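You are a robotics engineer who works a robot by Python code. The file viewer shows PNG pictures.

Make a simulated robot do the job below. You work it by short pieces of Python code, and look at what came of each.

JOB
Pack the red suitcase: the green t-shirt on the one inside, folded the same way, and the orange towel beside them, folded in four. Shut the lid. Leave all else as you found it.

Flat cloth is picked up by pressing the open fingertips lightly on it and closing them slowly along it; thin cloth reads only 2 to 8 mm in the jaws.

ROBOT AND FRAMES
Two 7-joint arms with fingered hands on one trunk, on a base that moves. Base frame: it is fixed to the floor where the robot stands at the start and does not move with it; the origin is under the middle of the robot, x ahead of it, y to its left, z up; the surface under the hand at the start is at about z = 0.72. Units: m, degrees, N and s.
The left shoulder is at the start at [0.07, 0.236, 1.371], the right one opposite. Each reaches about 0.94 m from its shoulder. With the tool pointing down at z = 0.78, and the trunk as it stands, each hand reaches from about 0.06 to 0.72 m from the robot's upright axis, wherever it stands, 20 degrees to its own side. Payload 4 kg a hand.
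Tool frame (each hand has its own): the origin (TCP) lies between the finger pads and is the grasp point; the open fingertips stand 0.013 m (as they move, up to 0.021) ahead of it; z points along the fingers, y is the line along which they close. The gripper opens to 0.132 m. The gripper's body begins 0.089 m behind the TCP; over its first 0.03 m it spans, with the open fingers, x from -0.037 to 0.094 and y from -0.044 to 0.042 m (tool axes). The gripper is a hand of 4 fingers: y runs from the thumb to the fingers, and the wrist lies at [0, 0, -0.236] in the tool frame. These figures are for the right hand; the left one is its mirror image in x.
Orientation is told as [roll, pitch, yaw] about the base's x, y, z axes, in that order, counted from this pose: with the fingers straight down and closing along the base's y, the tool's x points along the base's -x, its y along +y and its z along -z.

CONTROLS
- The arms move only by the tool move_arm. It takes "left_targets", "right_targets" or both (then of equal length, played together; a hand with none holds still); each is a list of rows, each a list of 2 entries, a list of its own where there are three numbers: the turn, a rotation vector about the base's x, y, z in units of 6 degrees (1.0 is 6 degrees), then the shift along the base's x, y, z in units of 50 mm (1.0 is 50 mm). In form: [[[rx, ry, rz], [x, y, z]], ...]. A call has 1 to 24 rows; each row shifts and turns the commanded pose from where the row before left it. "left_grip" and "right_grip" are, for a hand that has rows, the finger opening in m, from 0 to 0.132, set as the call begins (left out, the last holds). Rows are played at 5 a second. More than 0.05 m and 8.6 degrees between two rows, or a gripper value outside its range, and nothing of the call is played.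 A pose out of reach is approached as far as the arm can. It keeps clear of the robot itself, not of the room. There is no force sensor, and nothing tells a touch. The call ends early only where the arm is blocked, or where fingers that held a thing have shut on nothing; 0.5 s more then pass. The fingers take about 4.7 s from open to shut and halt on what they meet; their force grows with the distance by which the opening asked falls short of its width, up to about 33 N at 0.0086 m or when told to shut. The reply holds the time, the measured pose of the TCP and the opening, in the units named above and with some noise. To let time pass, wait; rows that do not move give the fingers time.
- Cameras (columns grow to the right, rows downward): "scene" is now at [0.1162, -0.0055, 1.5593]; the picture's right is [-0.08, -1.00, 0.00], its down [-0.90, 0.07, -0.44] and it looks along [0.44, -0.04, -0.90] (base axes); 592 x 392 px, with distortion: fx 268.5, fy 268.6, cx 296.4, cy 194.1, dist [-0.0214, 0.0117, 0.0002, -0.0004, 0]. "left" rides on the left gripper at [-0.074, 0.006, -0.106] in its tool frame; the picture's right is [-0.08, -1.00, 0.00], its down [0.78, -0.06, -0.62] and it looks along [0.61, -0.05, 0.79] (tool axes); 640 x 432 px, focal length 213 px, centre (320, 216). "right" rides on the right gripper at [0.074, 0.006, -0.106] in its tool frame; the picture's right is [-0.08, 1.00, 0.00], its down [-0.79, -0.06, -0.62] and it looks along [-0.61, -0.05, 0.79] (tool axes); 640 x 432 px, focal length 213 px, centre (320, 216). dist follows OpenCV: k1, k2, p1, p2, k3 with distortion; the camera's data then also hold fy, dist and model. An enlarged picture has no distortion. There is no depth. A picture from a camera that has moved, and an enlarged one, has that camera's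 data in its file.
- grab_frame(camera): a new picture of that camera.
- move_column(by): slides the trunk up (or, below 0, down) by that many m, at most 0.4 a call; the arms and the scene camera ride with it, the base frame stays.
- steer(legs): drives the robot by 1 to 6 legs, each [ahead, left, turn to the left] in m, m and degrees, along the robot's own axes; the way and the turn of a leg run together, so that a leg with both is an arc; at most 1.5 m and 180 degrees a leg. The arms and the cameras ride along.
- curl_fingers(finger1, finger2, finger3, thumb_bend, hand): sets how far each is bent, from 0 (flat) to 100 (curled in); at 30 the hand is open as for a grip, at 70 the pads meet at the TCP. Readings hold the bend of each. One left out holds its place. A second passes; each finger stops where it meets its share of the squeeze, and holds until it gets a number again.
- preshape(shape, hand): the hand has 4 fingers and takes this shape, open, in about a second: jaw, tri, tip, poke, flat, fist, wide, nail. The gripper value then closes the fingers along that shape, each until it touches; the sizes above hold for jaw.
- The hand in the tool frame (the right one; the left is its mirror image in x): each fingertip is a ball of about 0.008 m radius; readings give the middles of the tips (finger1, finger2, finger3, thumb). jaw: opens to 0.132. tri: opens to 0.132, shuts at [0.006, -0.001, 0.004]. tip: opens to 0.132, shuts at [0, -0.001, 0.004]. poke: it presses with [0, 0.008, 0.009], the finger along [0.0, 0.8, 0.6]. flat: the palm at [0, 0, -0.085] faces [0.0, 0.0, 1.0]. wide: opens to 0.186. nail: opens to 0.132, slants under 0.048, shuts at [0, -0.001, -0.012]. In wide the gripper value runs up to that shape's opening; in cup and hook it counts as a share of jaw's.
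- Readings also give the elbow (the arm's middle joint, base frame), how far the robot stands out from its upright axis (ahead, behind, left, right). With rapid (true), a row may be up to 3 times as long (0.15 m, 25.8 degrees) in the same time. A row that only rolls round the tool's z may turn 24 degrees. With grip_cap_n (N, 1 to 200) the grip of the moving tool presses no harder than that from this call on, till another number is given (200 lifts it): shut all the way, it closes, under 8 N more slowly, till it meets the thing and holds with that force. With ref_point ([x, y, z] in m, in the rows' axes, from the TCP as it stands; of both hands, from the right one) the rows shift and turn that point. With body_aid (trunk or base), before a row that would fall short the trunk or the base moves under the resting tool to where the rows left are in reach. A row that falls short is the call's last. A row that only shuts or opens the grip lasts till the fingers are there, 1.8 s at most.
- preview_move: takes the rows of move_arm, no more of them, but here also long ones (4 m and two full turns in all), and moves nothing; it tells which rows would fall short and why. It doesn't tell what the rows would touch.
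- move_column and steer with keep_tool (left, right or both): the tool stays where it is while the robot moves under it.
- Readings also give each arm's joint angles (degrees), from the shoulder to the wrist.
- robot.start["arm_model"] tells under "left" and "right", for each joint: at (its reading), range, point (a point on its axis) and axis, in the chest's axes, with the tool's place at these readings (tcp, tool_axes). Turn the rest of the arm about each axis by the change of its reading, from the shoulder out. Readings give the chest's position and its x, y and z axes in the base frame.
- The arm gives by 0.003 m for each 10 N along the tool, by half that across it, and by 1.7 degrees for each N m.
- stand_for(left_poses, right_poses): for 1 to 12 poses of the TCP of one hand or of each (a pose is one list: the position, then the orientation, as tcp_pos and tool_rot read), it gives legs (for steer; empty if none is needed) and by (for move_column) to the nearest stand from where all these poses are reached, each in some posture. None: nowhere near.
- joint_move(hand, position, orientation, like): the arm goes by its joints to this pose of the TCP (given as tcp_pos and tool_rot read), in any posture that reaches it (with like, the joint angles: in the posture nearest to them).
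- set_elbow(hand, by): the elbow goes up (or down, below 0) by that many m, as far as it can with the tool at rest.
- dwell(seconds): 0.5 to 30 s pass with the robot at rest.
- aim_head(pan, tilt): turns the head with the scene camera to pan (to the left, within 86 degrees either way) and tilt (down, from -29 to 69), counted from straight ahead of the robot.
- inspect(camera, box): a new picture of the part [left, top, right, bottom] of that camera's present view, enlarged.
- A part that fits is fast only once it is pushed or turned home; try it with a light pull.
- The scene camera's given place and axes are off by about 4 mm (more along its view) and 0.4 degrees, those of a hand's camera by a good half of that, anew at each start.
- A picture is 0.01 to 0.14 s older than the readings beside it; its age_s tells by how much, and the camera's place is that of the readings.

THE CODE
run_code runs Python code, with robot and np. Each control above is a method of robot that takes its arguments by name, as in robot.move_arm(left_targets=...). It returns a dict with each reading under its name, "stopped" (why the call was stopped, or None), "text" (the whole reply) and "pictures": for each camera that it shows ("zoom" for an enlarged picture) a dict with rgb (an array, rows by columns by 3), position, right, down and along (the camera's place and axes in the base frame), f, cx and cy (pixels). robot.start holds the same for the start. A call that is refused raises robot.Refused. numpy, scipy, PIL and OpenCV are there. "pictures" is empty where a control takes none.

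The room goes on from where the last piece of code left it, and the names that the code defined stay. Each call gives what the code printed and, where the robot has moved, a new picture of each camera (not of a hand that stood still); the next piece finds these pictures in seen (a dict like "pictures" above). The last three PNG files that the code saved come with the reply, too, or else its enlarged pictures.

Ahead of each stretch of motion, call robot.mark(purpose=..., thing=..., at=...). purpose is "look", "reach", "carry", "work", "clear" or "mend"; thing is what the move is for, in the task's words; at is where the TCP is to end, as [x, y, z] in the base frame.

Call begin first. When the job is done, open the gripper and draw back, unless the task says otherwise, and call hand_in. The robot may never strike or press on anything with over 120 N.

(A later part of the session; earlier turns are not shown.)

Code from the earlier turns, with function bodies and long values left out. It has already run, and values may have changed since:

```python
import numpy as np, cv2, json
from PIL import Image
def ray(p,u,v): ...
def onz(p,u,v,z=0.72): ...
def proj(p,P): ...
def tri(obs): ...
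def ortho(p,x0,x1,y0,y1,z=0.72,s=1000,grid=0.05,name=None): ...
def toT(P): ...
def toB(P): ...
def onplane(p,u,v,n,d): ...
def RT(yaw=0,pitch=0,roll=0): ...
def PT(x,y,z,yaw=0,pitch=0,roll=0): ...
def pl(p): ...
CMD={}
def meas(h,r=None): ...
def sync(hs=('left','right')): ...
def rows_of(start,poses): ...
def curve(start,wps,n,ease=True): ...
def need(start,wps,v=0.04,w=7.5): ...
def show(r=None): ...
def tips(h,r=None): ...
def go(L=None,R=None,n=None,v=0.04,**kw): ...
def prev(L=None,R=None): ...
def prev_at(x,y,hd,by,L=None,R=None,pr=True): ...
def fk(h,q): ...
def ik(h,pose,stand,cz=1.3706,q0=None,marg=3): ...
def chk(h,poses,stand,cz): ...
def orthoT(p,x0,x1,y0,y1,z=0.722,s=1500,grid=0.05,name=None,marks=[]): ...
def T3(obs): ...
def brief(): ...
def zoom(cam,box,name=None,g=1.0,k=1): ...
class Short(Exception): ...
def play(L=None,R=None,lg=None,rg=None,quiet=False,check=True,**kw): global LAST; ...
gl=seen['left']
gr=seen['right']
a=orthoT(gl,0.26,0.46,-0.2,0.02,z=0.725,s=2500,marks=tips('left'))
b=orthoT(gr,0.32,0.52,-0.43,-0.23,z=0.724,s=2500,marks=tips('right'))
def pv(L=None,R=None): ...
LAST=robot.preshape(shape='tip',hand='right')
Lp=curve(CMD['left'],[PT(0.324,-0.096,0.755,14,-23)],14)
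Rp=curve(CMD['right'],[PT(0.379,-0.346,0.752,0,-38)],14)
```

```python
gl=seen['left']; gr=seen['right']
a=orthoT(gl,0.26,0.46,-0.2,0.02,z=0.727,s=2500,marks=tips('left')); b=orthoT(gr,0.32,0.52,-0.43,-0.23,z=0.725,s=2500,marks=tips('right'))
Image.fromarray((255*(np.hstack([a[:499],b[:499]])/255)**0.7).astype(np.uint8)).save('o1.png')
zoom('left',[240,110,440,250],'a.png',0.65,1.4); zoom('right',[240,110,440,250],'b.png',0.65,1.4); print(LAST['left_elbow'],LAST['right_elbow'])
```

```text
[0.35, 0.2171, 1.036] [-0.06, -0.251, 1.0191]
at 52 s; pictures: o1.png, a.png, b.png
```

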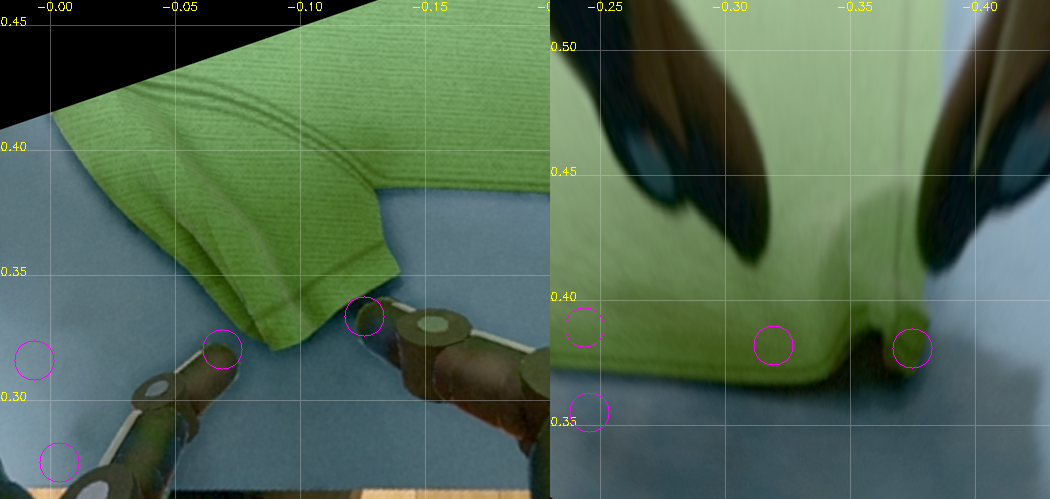

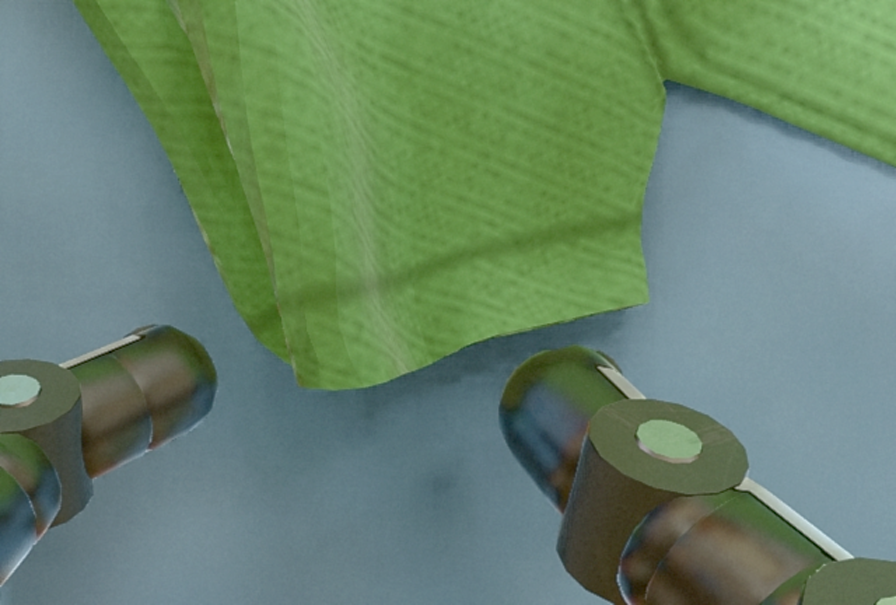

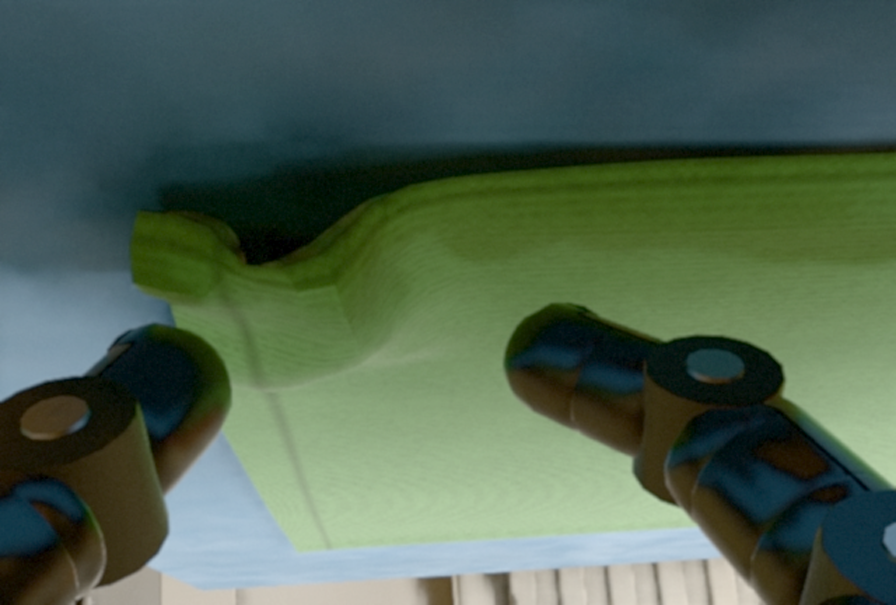

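```python
go(L=[PT(0.333,-0.091,0.747,15,-23,1),PT(0.335,-0.090,0.7345,15,-23,1.5)],R=[PT(0.375,-0.346,0.746,0,-31,1),PT(0.374,-0.346,0.7348,0,-29,2)],n=5,quiet=True); brief(); print(tips('left'),tips('right'))
Lp=[CMD['left']]*9
Rp=[PT(0.374,-0.346+0.008*min(1,(i+1)/7),0.7348,0,-29,2) for i in range(9)]
play(Lp,Rp,lg=0.0,rg=0.0,grip_cap_n=10,quiet=True); brief(); show()
zoom('left',[240,110,440,250],'a.png',0.65,1.4); zoom('right',[240,110,440,250],'b.png',0.65,1.4);
```

```text
53.1  | l cmd z 0.7345 dz 2.5 tipz [-12.2   5.6 -11.5   3.3] tipy [102.2  28.  102.  -29.6] w 0.0407 | r cmd z 0.7348 dz 3.3 tipz [ -9.1   4.8 -13.    2.7] tipy [100.7  27.  102.7 -28.7] w 0.0398
[[ 0.3235  0.0113  0.7592]
 [ 0.33   -0.0634  0.7325]
 [ 0.283   0.0001  0.7406]
 [ 0.3445 -0.1192  0.7334]] [[ 0.3487 -0.2465  0.7374]
 [ 0.377  -0.3197  0.7347]
 [ 0.3871 -0.2445  0.7633]
 [ 0.3764 -0.3754  0.7348]]
55.4  | l cmd z 0.7345 dz 3.4 tipz [-10.9   6.3 -11.2   3.2] tipy [101.2   5.  102.  -13.9] w 0.0000 | r cmd z 0.7348 dz 4.4 tipz [-11.8   6.4 -13.    4.9] tipy [101.8   4.6 102.7 -13.8] w 0.0000
t 55.4 stopped None base [0.0591, -0.0079, -8.5] chest z 1.3311
  left T [ 0.3351 -0.0915  0.7379] rpy [  1.1 -23.   15.2] err mm [ 0.4 -1.5  3.4] w 0.0 bend [2.0, 71.0, 1.0, 68.0] q [30.6, 9.4, -113.1, 96.6, 65.1, -102.8, 166.1]
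  right T [ 0.3745 -0.3399  0.7392] rpy [  1.6 -29.3   0.1] err mm [ 0.8 -1.8  4.4] w 0.0 bend [1.0, 71.0, 1.0, 68.0] q [-27.0, 4.6, 7.8, 111.9, -31.9, -53.2, -78.9]
at 56 s; pictures: scene, right, left, a.png, b.png
```

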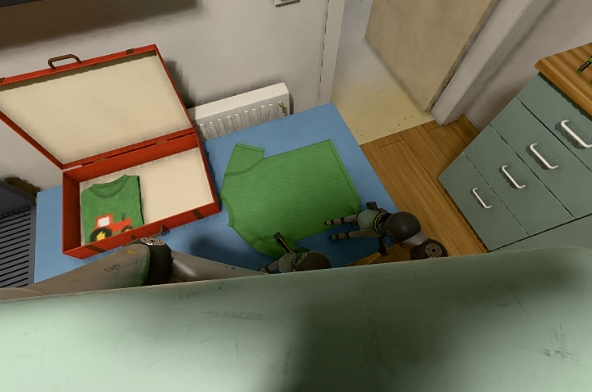

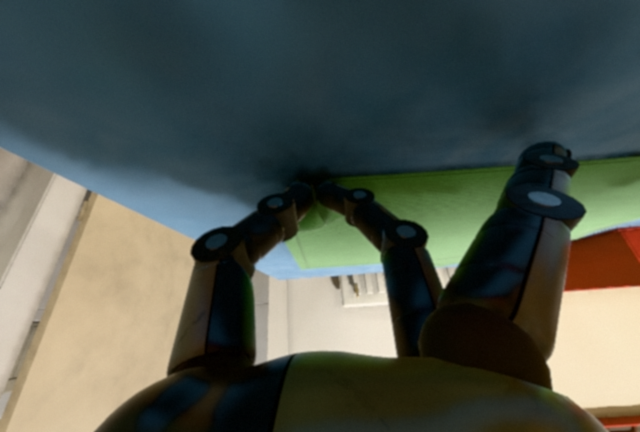

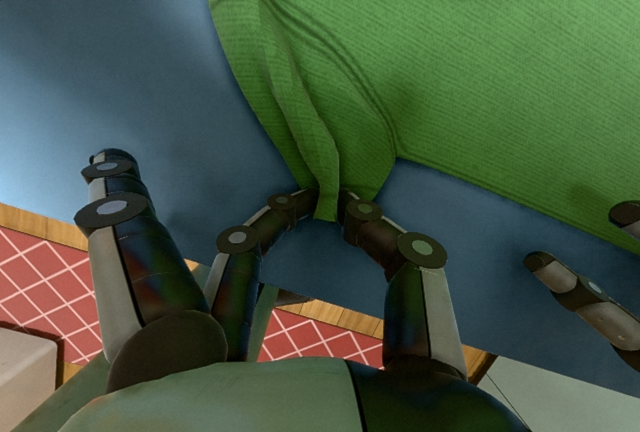

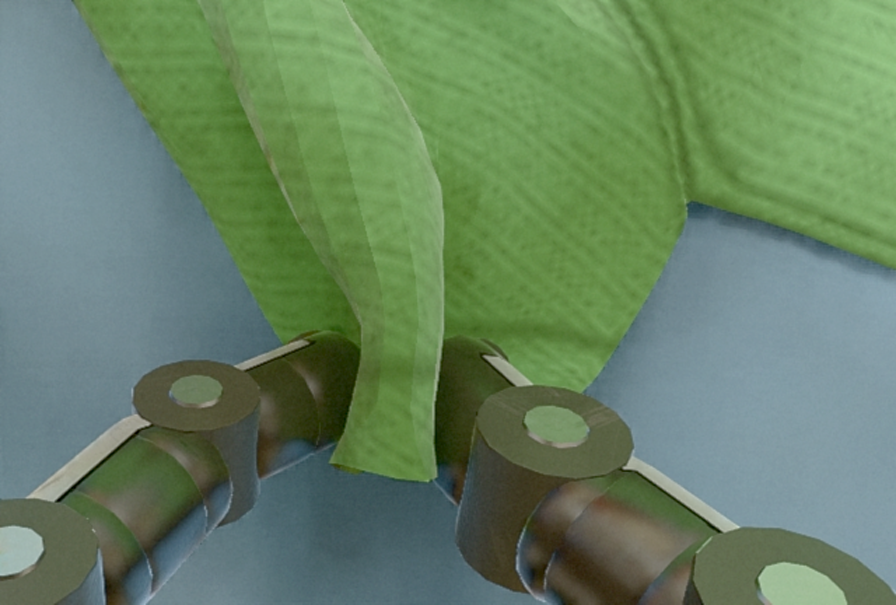

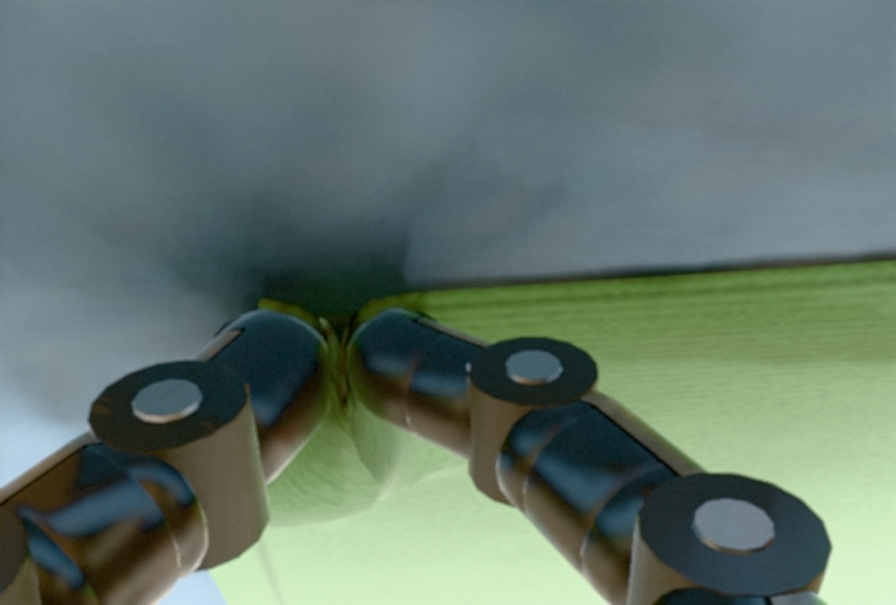

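```python
robot.mark(purpose='work',thing='green t-shirt: fold the near side in',at=[float(v) for v in toB([0.56,-0.08,0.75])])
go(L=[PT(0.35,-0.089,0.772,13,-19),PT(0.39,-0.086,0.81,8,-11),PT(0.448,-0.083,0.832,0,-2)],R=[PT(0.384,-0.341,0.758,0,-22),PT(0.405,-0.343,0.774,0,-12),PT(0.436,-0.345,0.781,0,0)],n=11)
z=zoom('scene',[210,130,400,270],'c.png',0.8,2)
```

```text
t 58.2 stopped None base [0.0591, -0.0079, -8.5] chest z 1.3308
  left T [ 0.4488 -0.0834  0.8329] rpy [-0.1 -1.7  0.2] err mm [ 0.9 -0.3  0.9] w 0.0 bend [21.0, 71.0, 15.0, 68.0] q [17.6, 14.4, -62.4, 107.0, 60.8, -113.6, 109.2]
  right T [ 0.4358 -0.3446  0.7819] rpy [-0.   0.3 -0. ] err mm [-0.3  0.3  0.9] w 0.0 bend [20.0, 71.0, 21.0, 68.0] q [2.2, -8.8, 12.5, 99.0, -44.7, -103.1, -74.7]
at 59 s; pictures: scene, right, left, c.png
```

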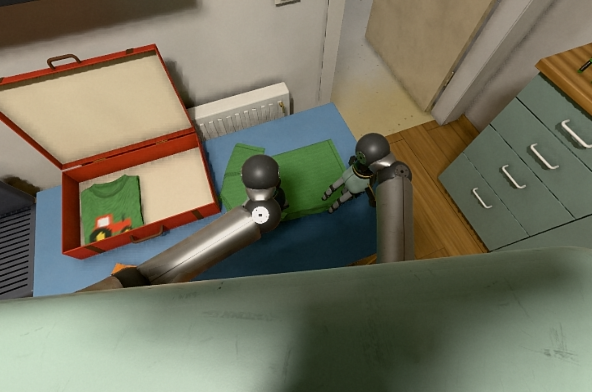

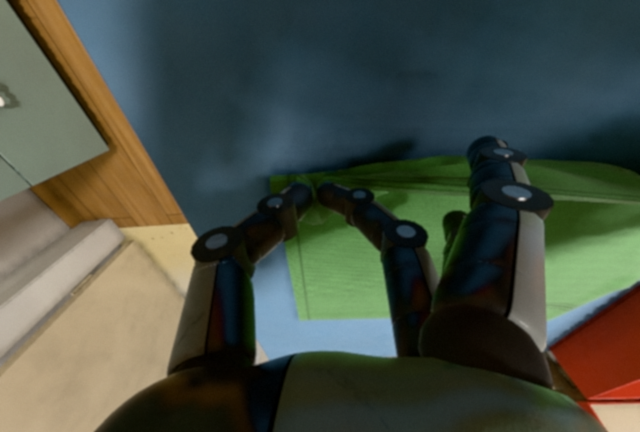

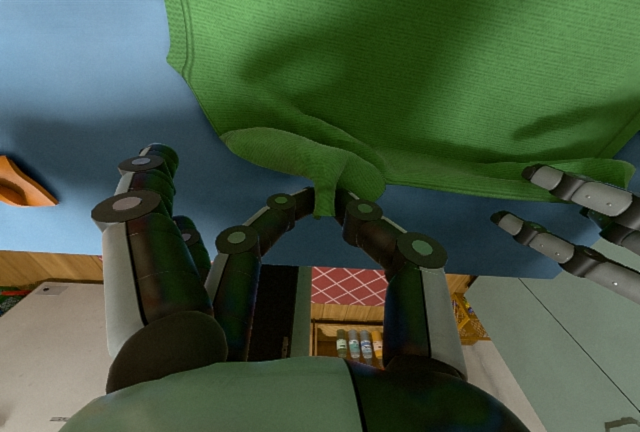

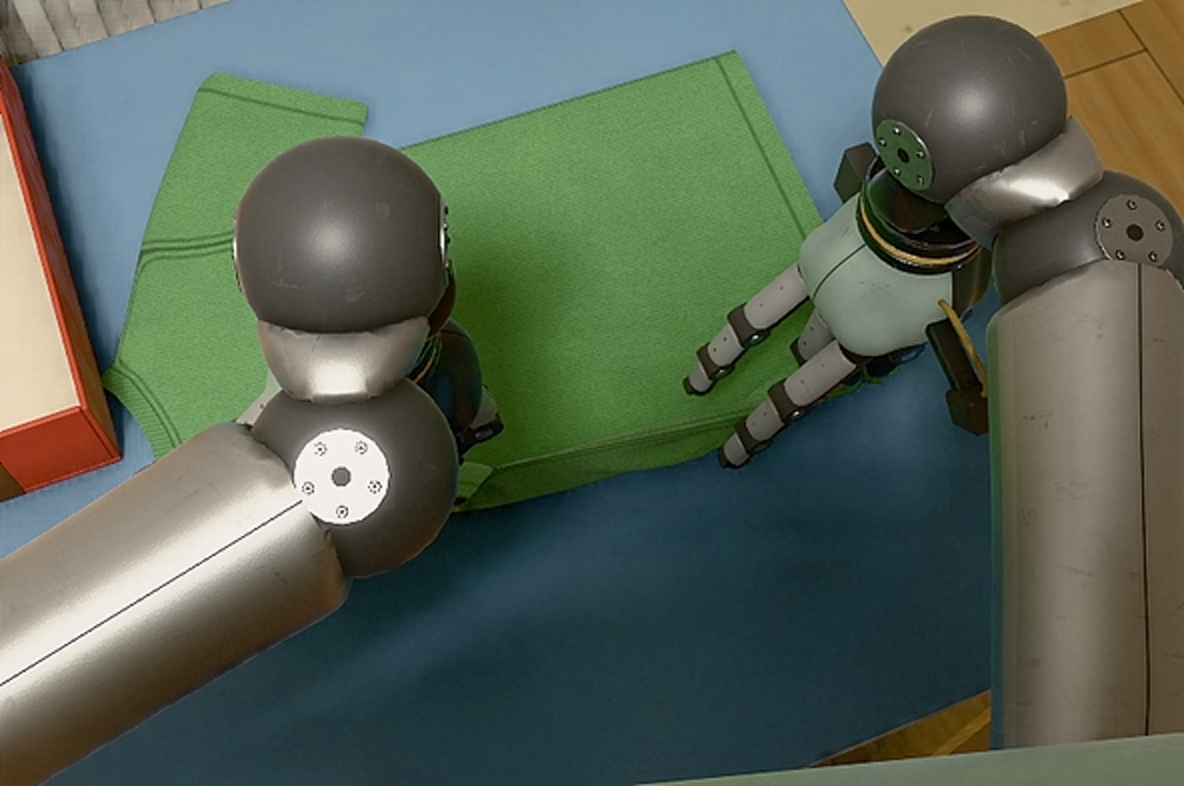

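```python
Lq=[PT(0.448,-0.083,0.832,0,-2),PT(0.505,-0.08,0.815,-6,10),PT(0.545,-0.075,0.785,-12,20),PT(0.56,-0.072,0.755,-15,28),PT(0.58,-0.072,0.78,-15,20),PT(0.70,-0.08,0.78,-25,5),PT(0.765,-0.09,0.736,-30,0),PT(0.65,-0.085,0.84,0,-25),PT(0.52,-0.085,0.76,10,-35)]
Rq=[PT(0.436,-0.345,0.781,0,0),PT(0.465,-0.345,0.775,0,10),PT(0.487,-0.345,0.762,0,18),PT(0.498,-0.345,0.748,0,25),PT(0.52,-0.345,0.78,0,15),PT(0.65,-0.35,0.77,0,10),PT(0.683,-0.35,0.736,0,10),PT(0.62,-0.35,0.78,0,-20),PT(0.56,-0.35,0.75,0,-40)]
for x,y,hd,by in [(0.16,-0.01,-8.5,0),(0.16,-0.01,-8.5,0.03),(0.18,-0.01,-8.5,0.03),(0.18,-0.0,-10,0.04),(0.14,-0.01,-8.5,0)]:
    prev_at(x,y,hd,by,Lq,Rq)
```

```text
(0.16, -0.01, -8.5, 0) left hand would fall short: row 3, 4, 5 (row 3: joint 6 at its end (1 is at the shoulder); short by 0.024 m and 6.0 degrees; another posture of the arm reaches the last p
(0.16, -0.01, -8.5, 0.03) every row is in reach
(0.18, -0.01, -8.5, 0.03) every row is in reach
(0.18, -0.0, -10, 0.04) every row is in reach
(0.14, -0.01, -8.5, 0) left hand would fall short: row 3, 4, 5 (row 3: joint 6 at its end (1 is at the shoulder); short by 0.017 m and 4.0 degrees; another posture of the arm reaches the last p
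at 59 s; pictures: scene
```

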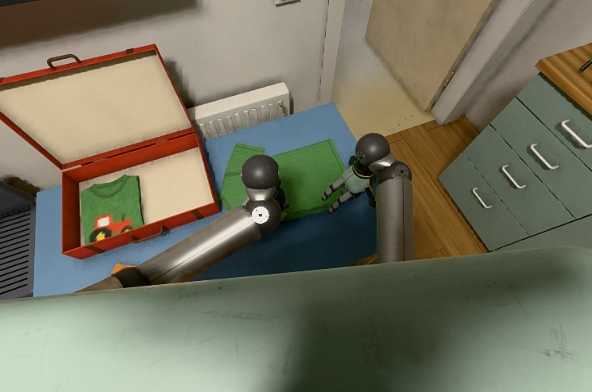

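```python
def leg_to(x,y,hd):
    bx,by,bh=LAST['robot x, y, heading']; a=np.radians(bh); dx,dy=x-bx,y-by
    ah=dx*np.cos(a)+dy*np.sin(a); lf=-dx*np.sin(a)+dy*np.cos(a); t=np.radians(hd-bh)
    if abs(t)>1e-3:
        M=np.array([[np.sin(t),-(1-np.cos(t))],[1-np.cos(t),np.sin(t)]])/t
        ah,lf=np.linalg.solve(M,[ah,lf])
    return [float(ah),float(lf),float(hd-bh)]
LAST=robot.move_column(by=0.03,keep_tool='both'); show()
LAST=robot.steer(legs=[leg_to(0.17,0.008,-8.5)],keep_tool='both'); show(); print([l for l in LAST['text'].split('\n') if not any(k in l for k in ('left_','right_','chest','head'))])
```

```text
t 60.1 stopped None base [0.0591, -0.0079, -8.5] chest z 1.3599
  left T [ 0.4484 -0.0837  0.8327] rpy [-0.2 -1.9  0.3] err mm [ 0.5 -0.7  0.7] w 0.0 bend [21.0, 71.0, 15.0, 68.0] q [14.0, 12.0, -59.9, 102.5, 62.7, -108.2, 104.3]
  right T [ 0.436  -0.3447  0.781 ] rpy [-0.   0.3 -0. ] err mm [-0.1  0.3  0. ] w 0.0 bend [20.0, 71.0, 21.0, 68.0] q [1.7, -4.7, 9.1, 94.2, -43.6, -97.2, -72.0]
t 63.6 stopped stopped in leg 1: the robot was blocked (the scanner: something stands in the base's way); the commanded pose is now the measured one base [0.1049, 0.0042, -8.2] chest z 1.3601
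  left T [ 0.4477 -0.0839  0.8328] rpy [-0.2 -1.9  0.2] err mm [-0.1 -1.   0.8] w 0.0 bend [21.0, 71.0, 15.0, 68.0] q [13.6, 14.9, -67.8, 107.8, 62.5, -108.4, 112.9]
  right T [ 0.4353 -0.3454  0.7817] rpy [0.  0.2 0. ] err mm [-0.7 -0.5  0.7] w 0.0 bend [20.0, 71.0, 21.0, 68.0] q [-5.0, -6.8, 12.9, 101.9, -45.7, -97.9, -74.4]
['t: 63.6', 'trunk travel left (down, up): [-0.84, 0.1]', 'stands out: [0.47, 0.29, 0.36, 0.32]', "stopped in leg 1: the robot was blocked (the scanner: something stands in the base's way); the commanded pose is now the measured one"]
at 64 s; pictures: scene
```

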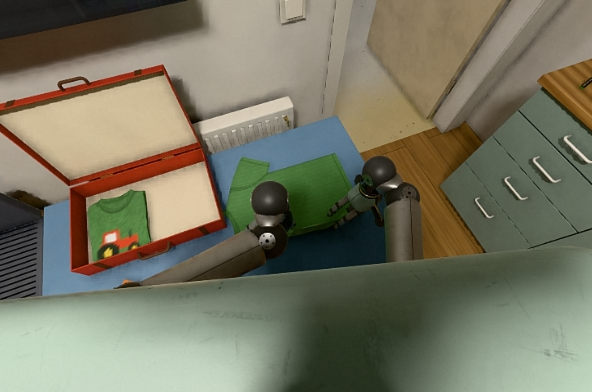

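```python
sync()
for pL in (12,18,24):
    print(pL,pv([PT(0.505,-0.08,0.815,-6,pL*0.3),PT(0.545,-0.075,0.785,-12,pL*0.7),PT(0.56,-0.072,0.755,-15,pL)]))
for pR in (18,25,32):
    print(pR,pv(None,[PT(0.465,-0.345,0.775,0,pR*0.35),PT(0.487,-0.345,0.762,0,pR*0.7),PT(0.498,-0.345,0.750,0,pR)]))
print(LAST['right_fingertips'],LAST['left_fingertips'])
```

```text
12 every row is in reach
18 every row is in reach
24 every row is in reach
18 every row is in reach
25 every row is in reach
32 every row is in reach
[[0.0232, 0.0835, 0.0008], [0.0003, 0.0038, 0.0065], [-0.0228, 0.0842, 0.0], [-0.0007, -0.0138, 0.0049]] [[-0.0225, 0.084, 0.0009], [0.0, 0.005, 0.0063], [0.0231, 0.0881, -0.0013], [-0.0008, -0.0139, 0.0032]]
at 64 s; pictures: scene
```

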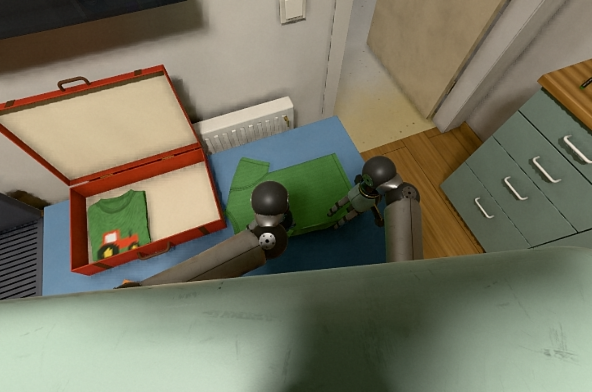

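```python
go(L=[PT(0.50,-0.08,0.815,-6,7),PT(0.535,-0.075,0.787,-12,17),PT(0.55,-0.072,0.760,-15,24)],R=[PT(0.465,-0.345,0.776,0,11),PT(0.485,-0.346,0.764,0,22),PT(0.494,-0.347,0.753,0,31)],n=10)
def look(box=[200,120,400,270],win=(0.36,0.84,-0.45,0.1),zz=0.724,s=1900,g=0.85,marks=True):
    z=zoom('scene',box); im=orthoT(z,*win,z=zz,s=s,marks=(list(tips('left'))+list(tips('right'))) if marks else [])
    Image.fromarray((255*(im/255)**g).astype(np.uint8)).save('o1.png'); return z
z=look()
```

```text
t 66.8 stopped None base [0.1048, 0.0042, -8.2] chest z 1.3602
  left T [ 0.5502 -0.0716  0.7601] rpy [  0.2  23.9 -14.6] err mm [0.1 0.4 0.1] w 0.0 bend [21.0, 71.0, 15.0, 68.0] q [21.4, -8.3, -26.9, 59.3, 46.9, -109.0, 71.4]
  right T [ 0.4942 -0.3473  0.7524] rpy [-0. 31. -0.] err mm [ 0.2 -0.3 -0.6] w 0.0 bend [20.0, 71.0, 21.0, 68.0] q [26.3, -2.3, 1.6, 50.8, -33.5, -110.1, -71.3]
at 67 s; pictures: scene, right, left, o1.png
```

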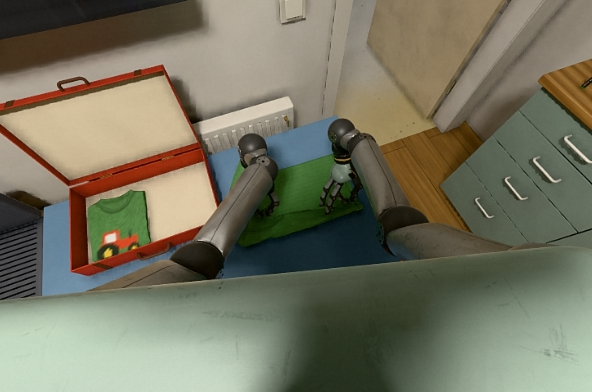

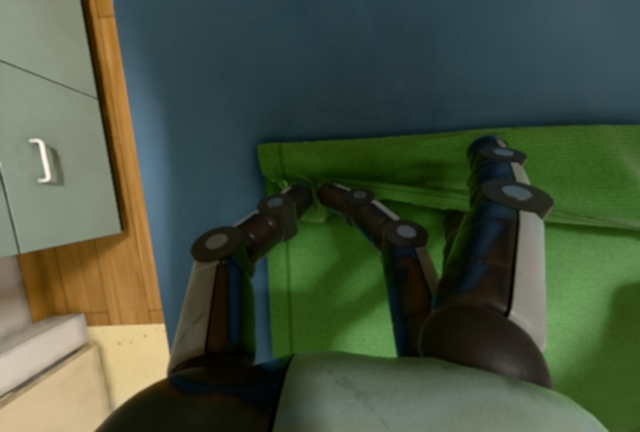

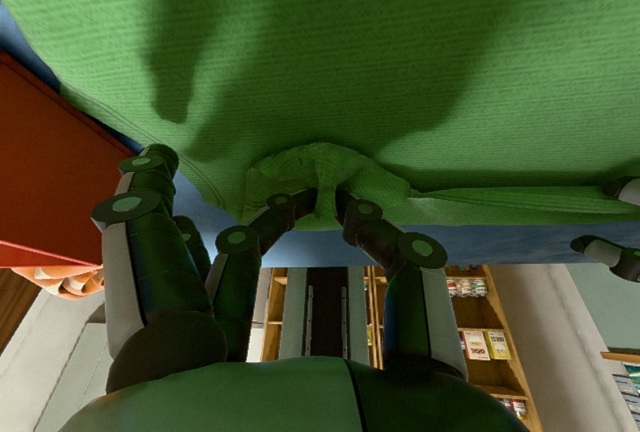

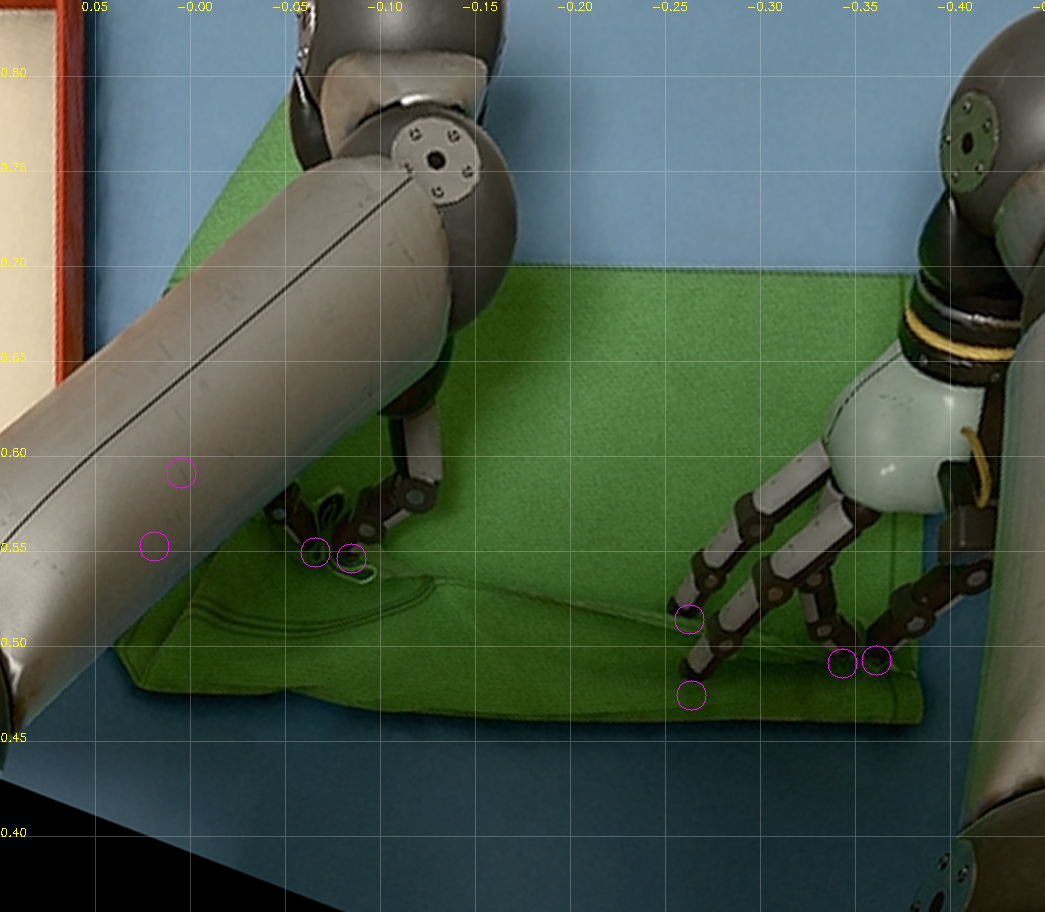

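```python
Lp=curve(CMD['left'],[PT(0.553,-0.072,0.751,-15,24)],3); Rp=curve(CMD['right'],[PT(0.494,-0.349,0.749,0,31)],3)
play(Lp,Rp,quiet=True)
robot.mark(purpose='clear',thing='green t-shirt, near side',at=[float(v) for v in toB([0.60,-0.075,0.80])])
Lp=[CMD['left']]*5+curve(CMD['left'],[PT(0.575,-0.074,0.765,-16,18),PT(0.63,-0.08,0.79,-20,8)],9)
Rp=[CMD['right']]*5+curve(CMD['right'],[PT(0.515,-0.35,0.762,0,24),PT(0.58,-0.352,0.785,0,12)],9)
play(Lp,Rp,lg=0.045,rg=0.042)
z=look()
```

```text
t 72.7 stopped None base [0.1049, 0.0042, -8.2] chest z 1.3602
  left T [ 0.6277 -0.0794  0.7948] rpy [  0.    8.  -19.8] err mm [-2.4  0.2  4.8] w 0.0448 bend [2.0, 56.0, 1.0, 56.0] q [22.3, -6.0, -27.4, 68.2, 46.4, -101.4, 67.6]
  right T [ 0.5803 -0.3522  0.7849] rpy [ 0.1 11.8  0.2] err mm [ 0.3 -0.1 -0.1] w 0.0416 bend [0.0, 57.0, 1.0, 58.0] q [26.6, -2.2, 1.8, 60.7, -36.2, -100.4, -70.6]
at 73 s; pictures: scene, right, left, o1.png
```

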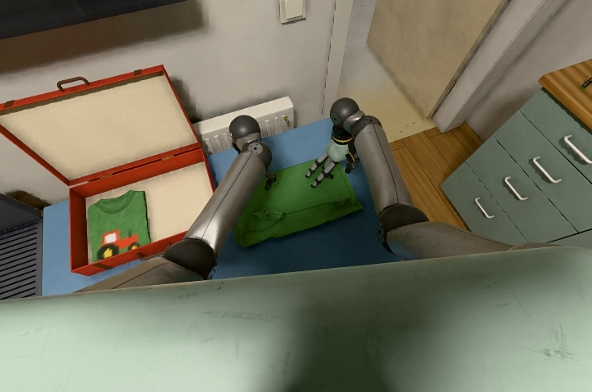

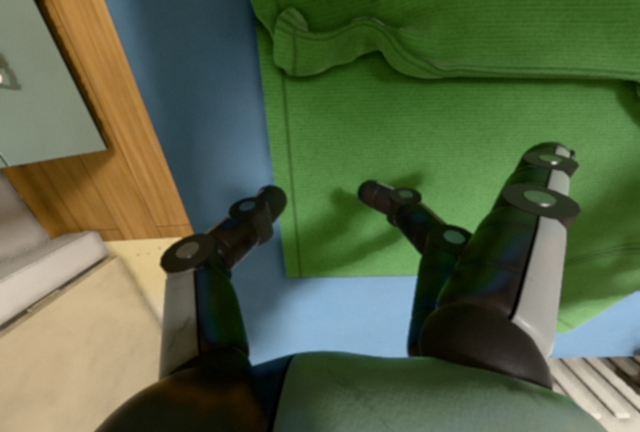

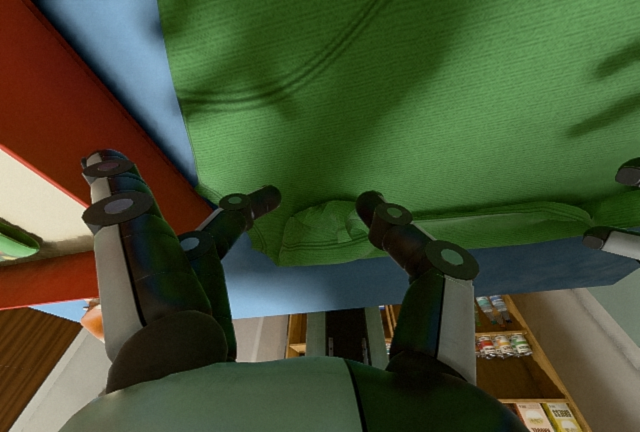

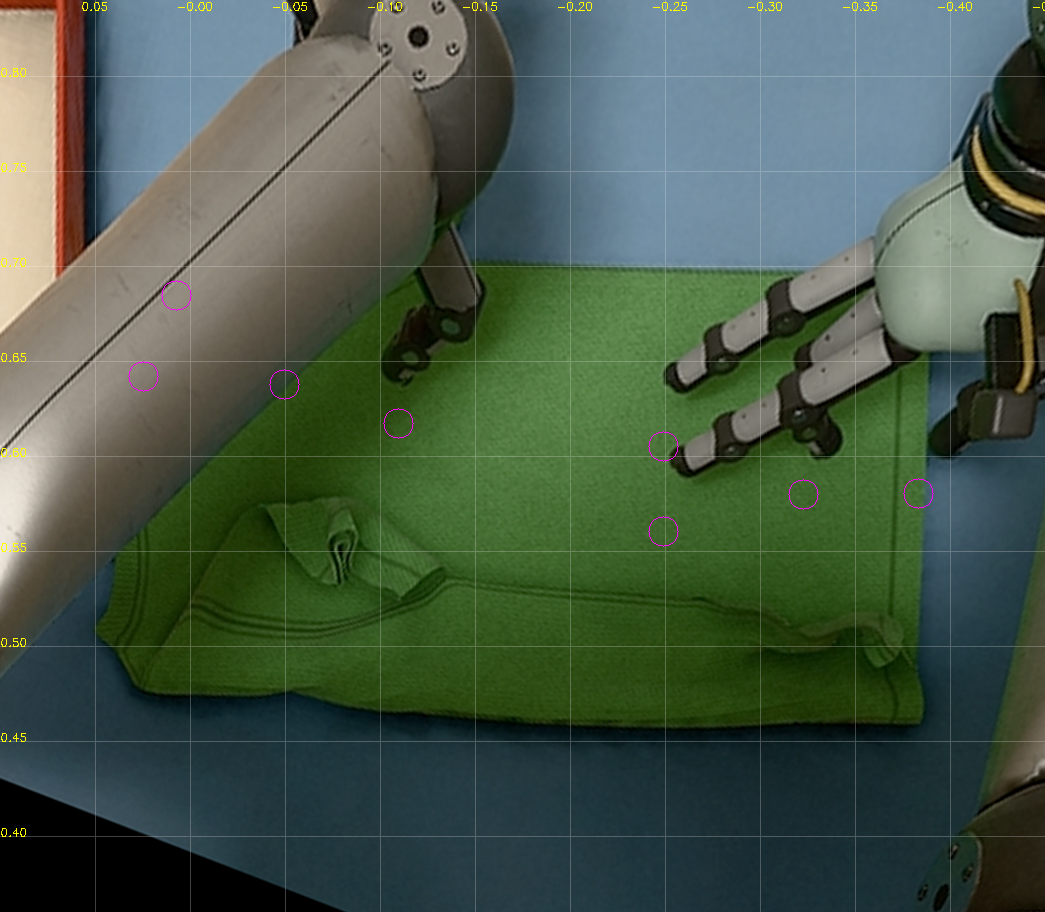

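```python
za=zoom('left',[250,170,430,290],'a.png',0.7,1.6)
u,v=proj(seen['scene'],toB([0.55,-0.08,0.735]))[0]
zc=zoom('scene',[int(u-28),int(v-20),int(u+28),int(v+20)],'c.png',0.6,1.6)
zb=zoom('right',[520,20,640,140],'b.png',0.7,1.2)
LAST=robot.dwell(seconds=0.5); show()
```

```text
t 73.2 stopped None base [0.1048, 0.0042, -8.2] chest z 1.3602
  left T [ 0.6279 -0.0795  0.7946] rpy [  0.    8.  -19.8] err mm [-2.2  0.2  4.6] w 0.0448 bend [2.0, 56.0, 1.0, 56.0] q [22.4, -6.1, -27.4, 68.1, 46.3, -101.4, 67.6]
  right T [ 0.5804 -0.3524  0.7846] rpy [ 0.1 11.9  0.2] err mm [ 0.5 -0.3 -0.4] w 0.0416 bend [0.0, 57.0, 1.0, 58.0] q [26.7, -2.2, 1.7, 60.5, -36.1, -100.3, -70.6]
at 73 s; pictures: scene, a.png, c.png, b.png
```

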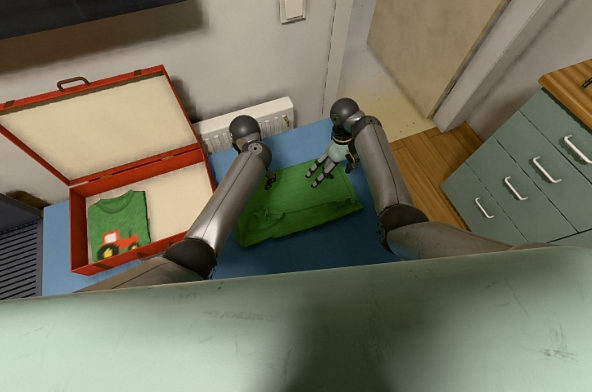

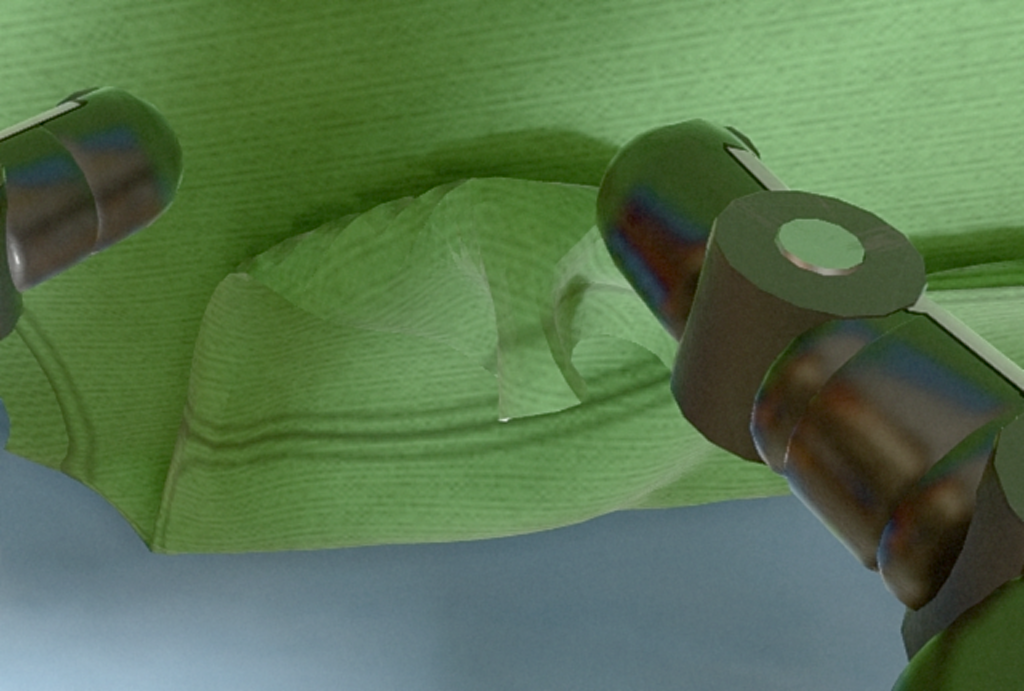

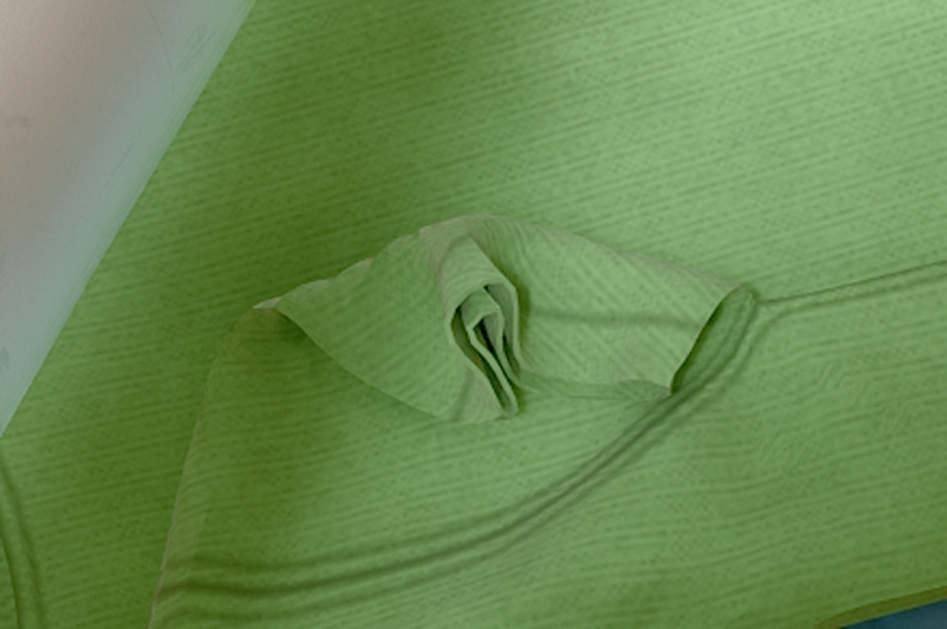

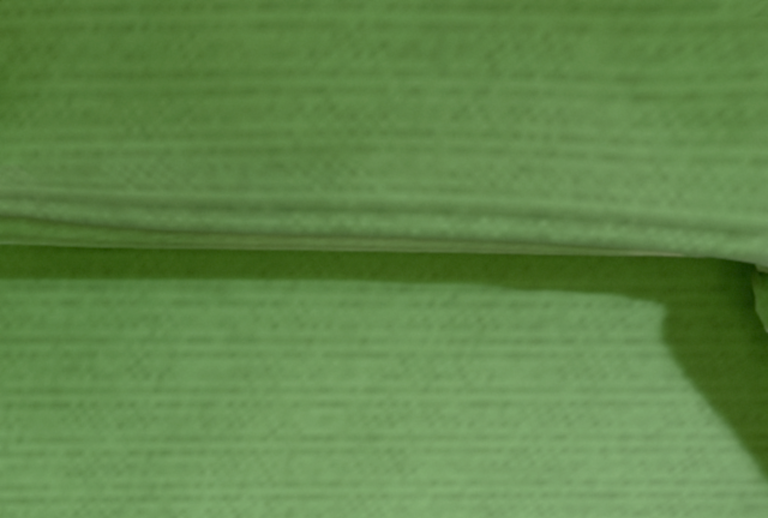

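```python
print(T3([(za,540/1.6,415/1.6),(zc,478/1.6,288/1.6)]))
print(T3([(za,235/1.6,275/1.6),(zc,262/1.6,305/1.6)]))
print(T3([(za,470/1.6,180/1.6),(zc,470/1.6,215/1.6)]))
print(T3([(za,185/1.6,430/1.6),(zc,170/1.6,585/1.6)]))
print(tips('left'))
for zz in (0.735,0.745): print([toT(onz(zc,u/1.6,v/1.6,zz)) for u,v in [(510,415),(672,392),(750,290)]])
```

```text
(array([ 0.5447, -0.0811,  0.7626]), array([0.0012, 0.0012]))
(array([ 0.568 , -0.0355,  0.7395]), array([0.0026, 0.0026]))
(array([ 0.574 , -0.0812,  0.7332]), array([0.0035, 0.0035]))
(array([ 0.5188, -0.0022,  0.7327]), array([0.0005, 0.0005]))
[[ 0.6847  0.0071  0.8025]
 [ 0.6378 -0.0497  0.7902]
 [ 0.642   0.0246  0.8095]
 [ 0.6173 -0.1098  0.7909]]
[array([ 0.5274, -0.0782,  0.735 ]), array([ 0.5202, -0.1108,  0.735 ]), array([ 0.5356, -0.1335,  0.735 ])]
[array([ 0.5236, -0.0779,  0.745 ]), array([ 0.5165, -0.1101,  0.745 ]), array([ 0.5317, -0.1325,  0.745 ])]
at 73 s; pictures: none, as the robot has not moved
```

```python
robot.mark(purpose='work',thing='green t-shirt: smooth the cuff and hem corner flat',at=[float(v) for v in toB([0.625,-0.075,0.745])])
go(L=[PT(0.56,-0.08,0.795,-12,4),PT(0.505,-0.081,0.78,-5,0),PT(0.502,-0.081,0.756,-5,0)],R=[PT(0.52,-0.355,0.78,0,5),PT(0.472,-0.355,0.768,0,0),PT(0.47,-0.355,0.749,0,0)],lg=0.014,rg=0.014,n=9,quiet=True); brief()
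go(L=[PT(0.56,-0.079,0.752,-8,0),PT(0.60,-0.076,0.745,-12,0),PT(0.63,-0.074,0.743,-15,0),PT(0.665,-0.078,0.772,-20,0)],R=[PT(0.50,-0.355,0.748,0,0),PT(0.525,-0.355,0.745,0,0),PT(0.545,-0.355,0.745,0,0),PT(0.59,-0.353,0.772,0,0)],n=14)
z=look()
```

```text
75.4  | l cmd z 0.7560 dz 5.0 tipz [-11.6   5.4 -11.9   4.4] tipy [103.2  15.1 101.3 -16.7] w 0.0139 | r cmd z 0.7490 dz 0.0 tipz [-11.9   4.6  -9.7   3.9] tipy [101.4  15.6 101.3 -16.3] w 0.0130
t 78.9 stopped None base [0.1048, 0.0042, -8.2] chest z 1.36
  left T [ 0.6625 -0.0774  0.7765] rpy [  0.3   0.1 -20.1] err mm [-2.6  0.2  4.5] w 0.0139 bend [1.0, 66.0, 2.0, 66.0] q [19.5, -7.2, -19.9, 69.1, 31.3, -89.9, 76.1]
  right T [ 0.5902 -0.3529  0.7716] rpy [0.1 0.  0.2] err mm [ 0.1  0.1 -0.4] w 0.013 bend [1.0, 66.0, 2.0, 66.0] q [19.9, 0.4, -0.2, 69.6, -38.3, -89.3, -68.3]
at 79 s; pictures: scene, right, left, o1.png
```

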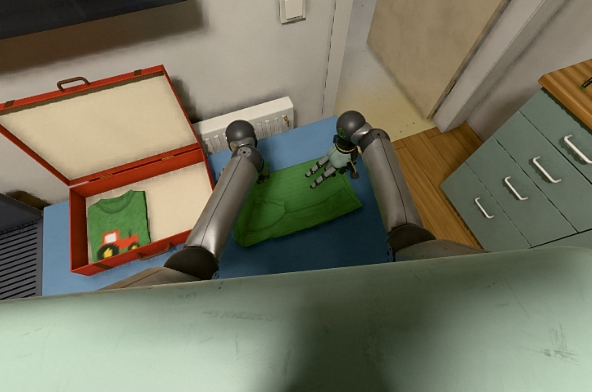

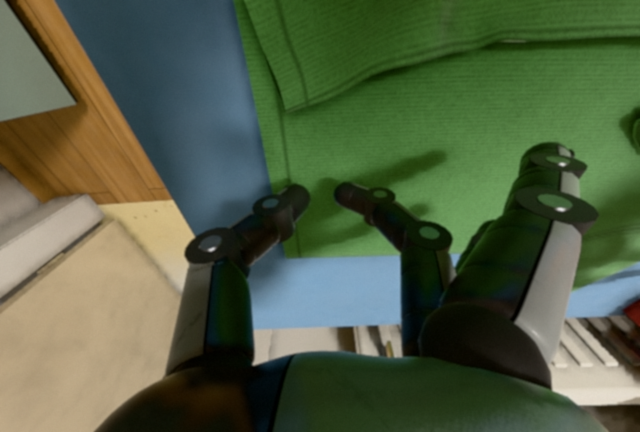

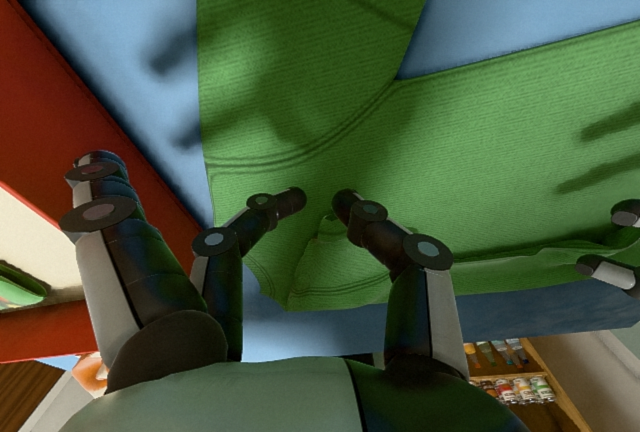

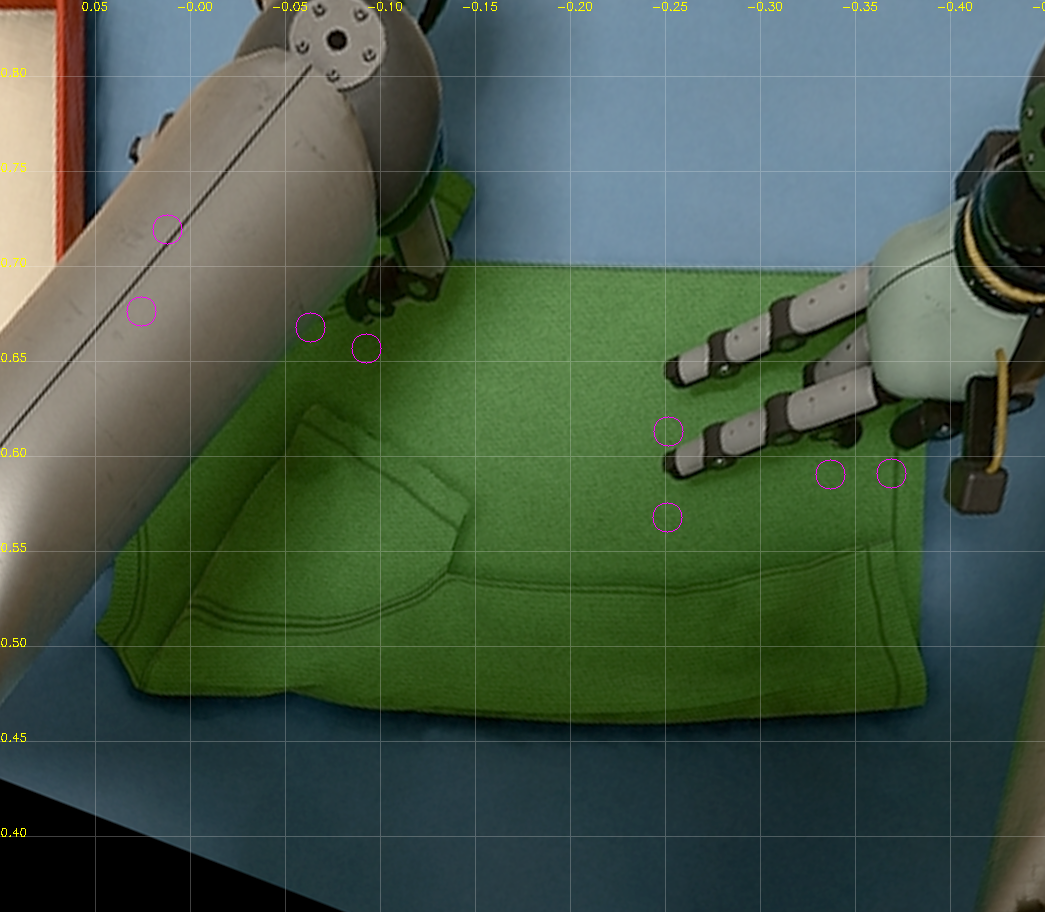

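```python
sync(['left'])
zs=zoom('scene',[70,175,170,280],'c.png',0.9,2)
Lq=[PT(0.74,-0.085,0.77,-28,0),PT(0.767,-0.089,0.734,-30,0),PT(0.72,-0.085,0.81,-15,-12),PT(0.655,-0.085,0.835,0,-25),PT(0.58,-0.08,0.79,8,-36),PT(0.56,-0.08,0.755,10,-40)]
Rq=[PT(0.66,-0.348,0.765,0,5),PT(0.684,-0.348,0.735,0,8),PT(0.675,-0.348,0.76,0,-5),PT(0.655,-0.348,0.772,0,-18),PT(0.64,-0.348,0.765,0,-30),PT(0.63,-0.348,0.752,0,-38)]
bx,by_,bh=LAST['robot x, y, heading']
for by in (0,-0.03,-0.06,-0.09): prev_at(bx,by_,bh,by,Lq,Rq)
```

```text
(0.105, 0.004, -8.2, 0) left hand would fall short: row 2 (row 2: the arm is stretched; short by 0.006 m and 0.0 degrees; another posture of the arm reaches the last pose; with body_aid the robo | right hand would fall short: row 2 (row 2: the arm is stretched; short by 0.018 m and 1.0 degrees; another posture of the arm reaches the last pose; with body_aid the rob
(0.105, 0.004, -8.2, -0.03) right hand would fall short: row 2 (row 2: the arm is stretched; short by 0.006 m and 0.0 degrees; another posture of the arm reaches the last pose; with body_aid the rob
(0.105, 0.004, -8.2, -0.06) every row is in reach
(0.105, 0.004, -8.2, -0.09) every row is in reach
at 79 s; pictures: scene, c.png
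```

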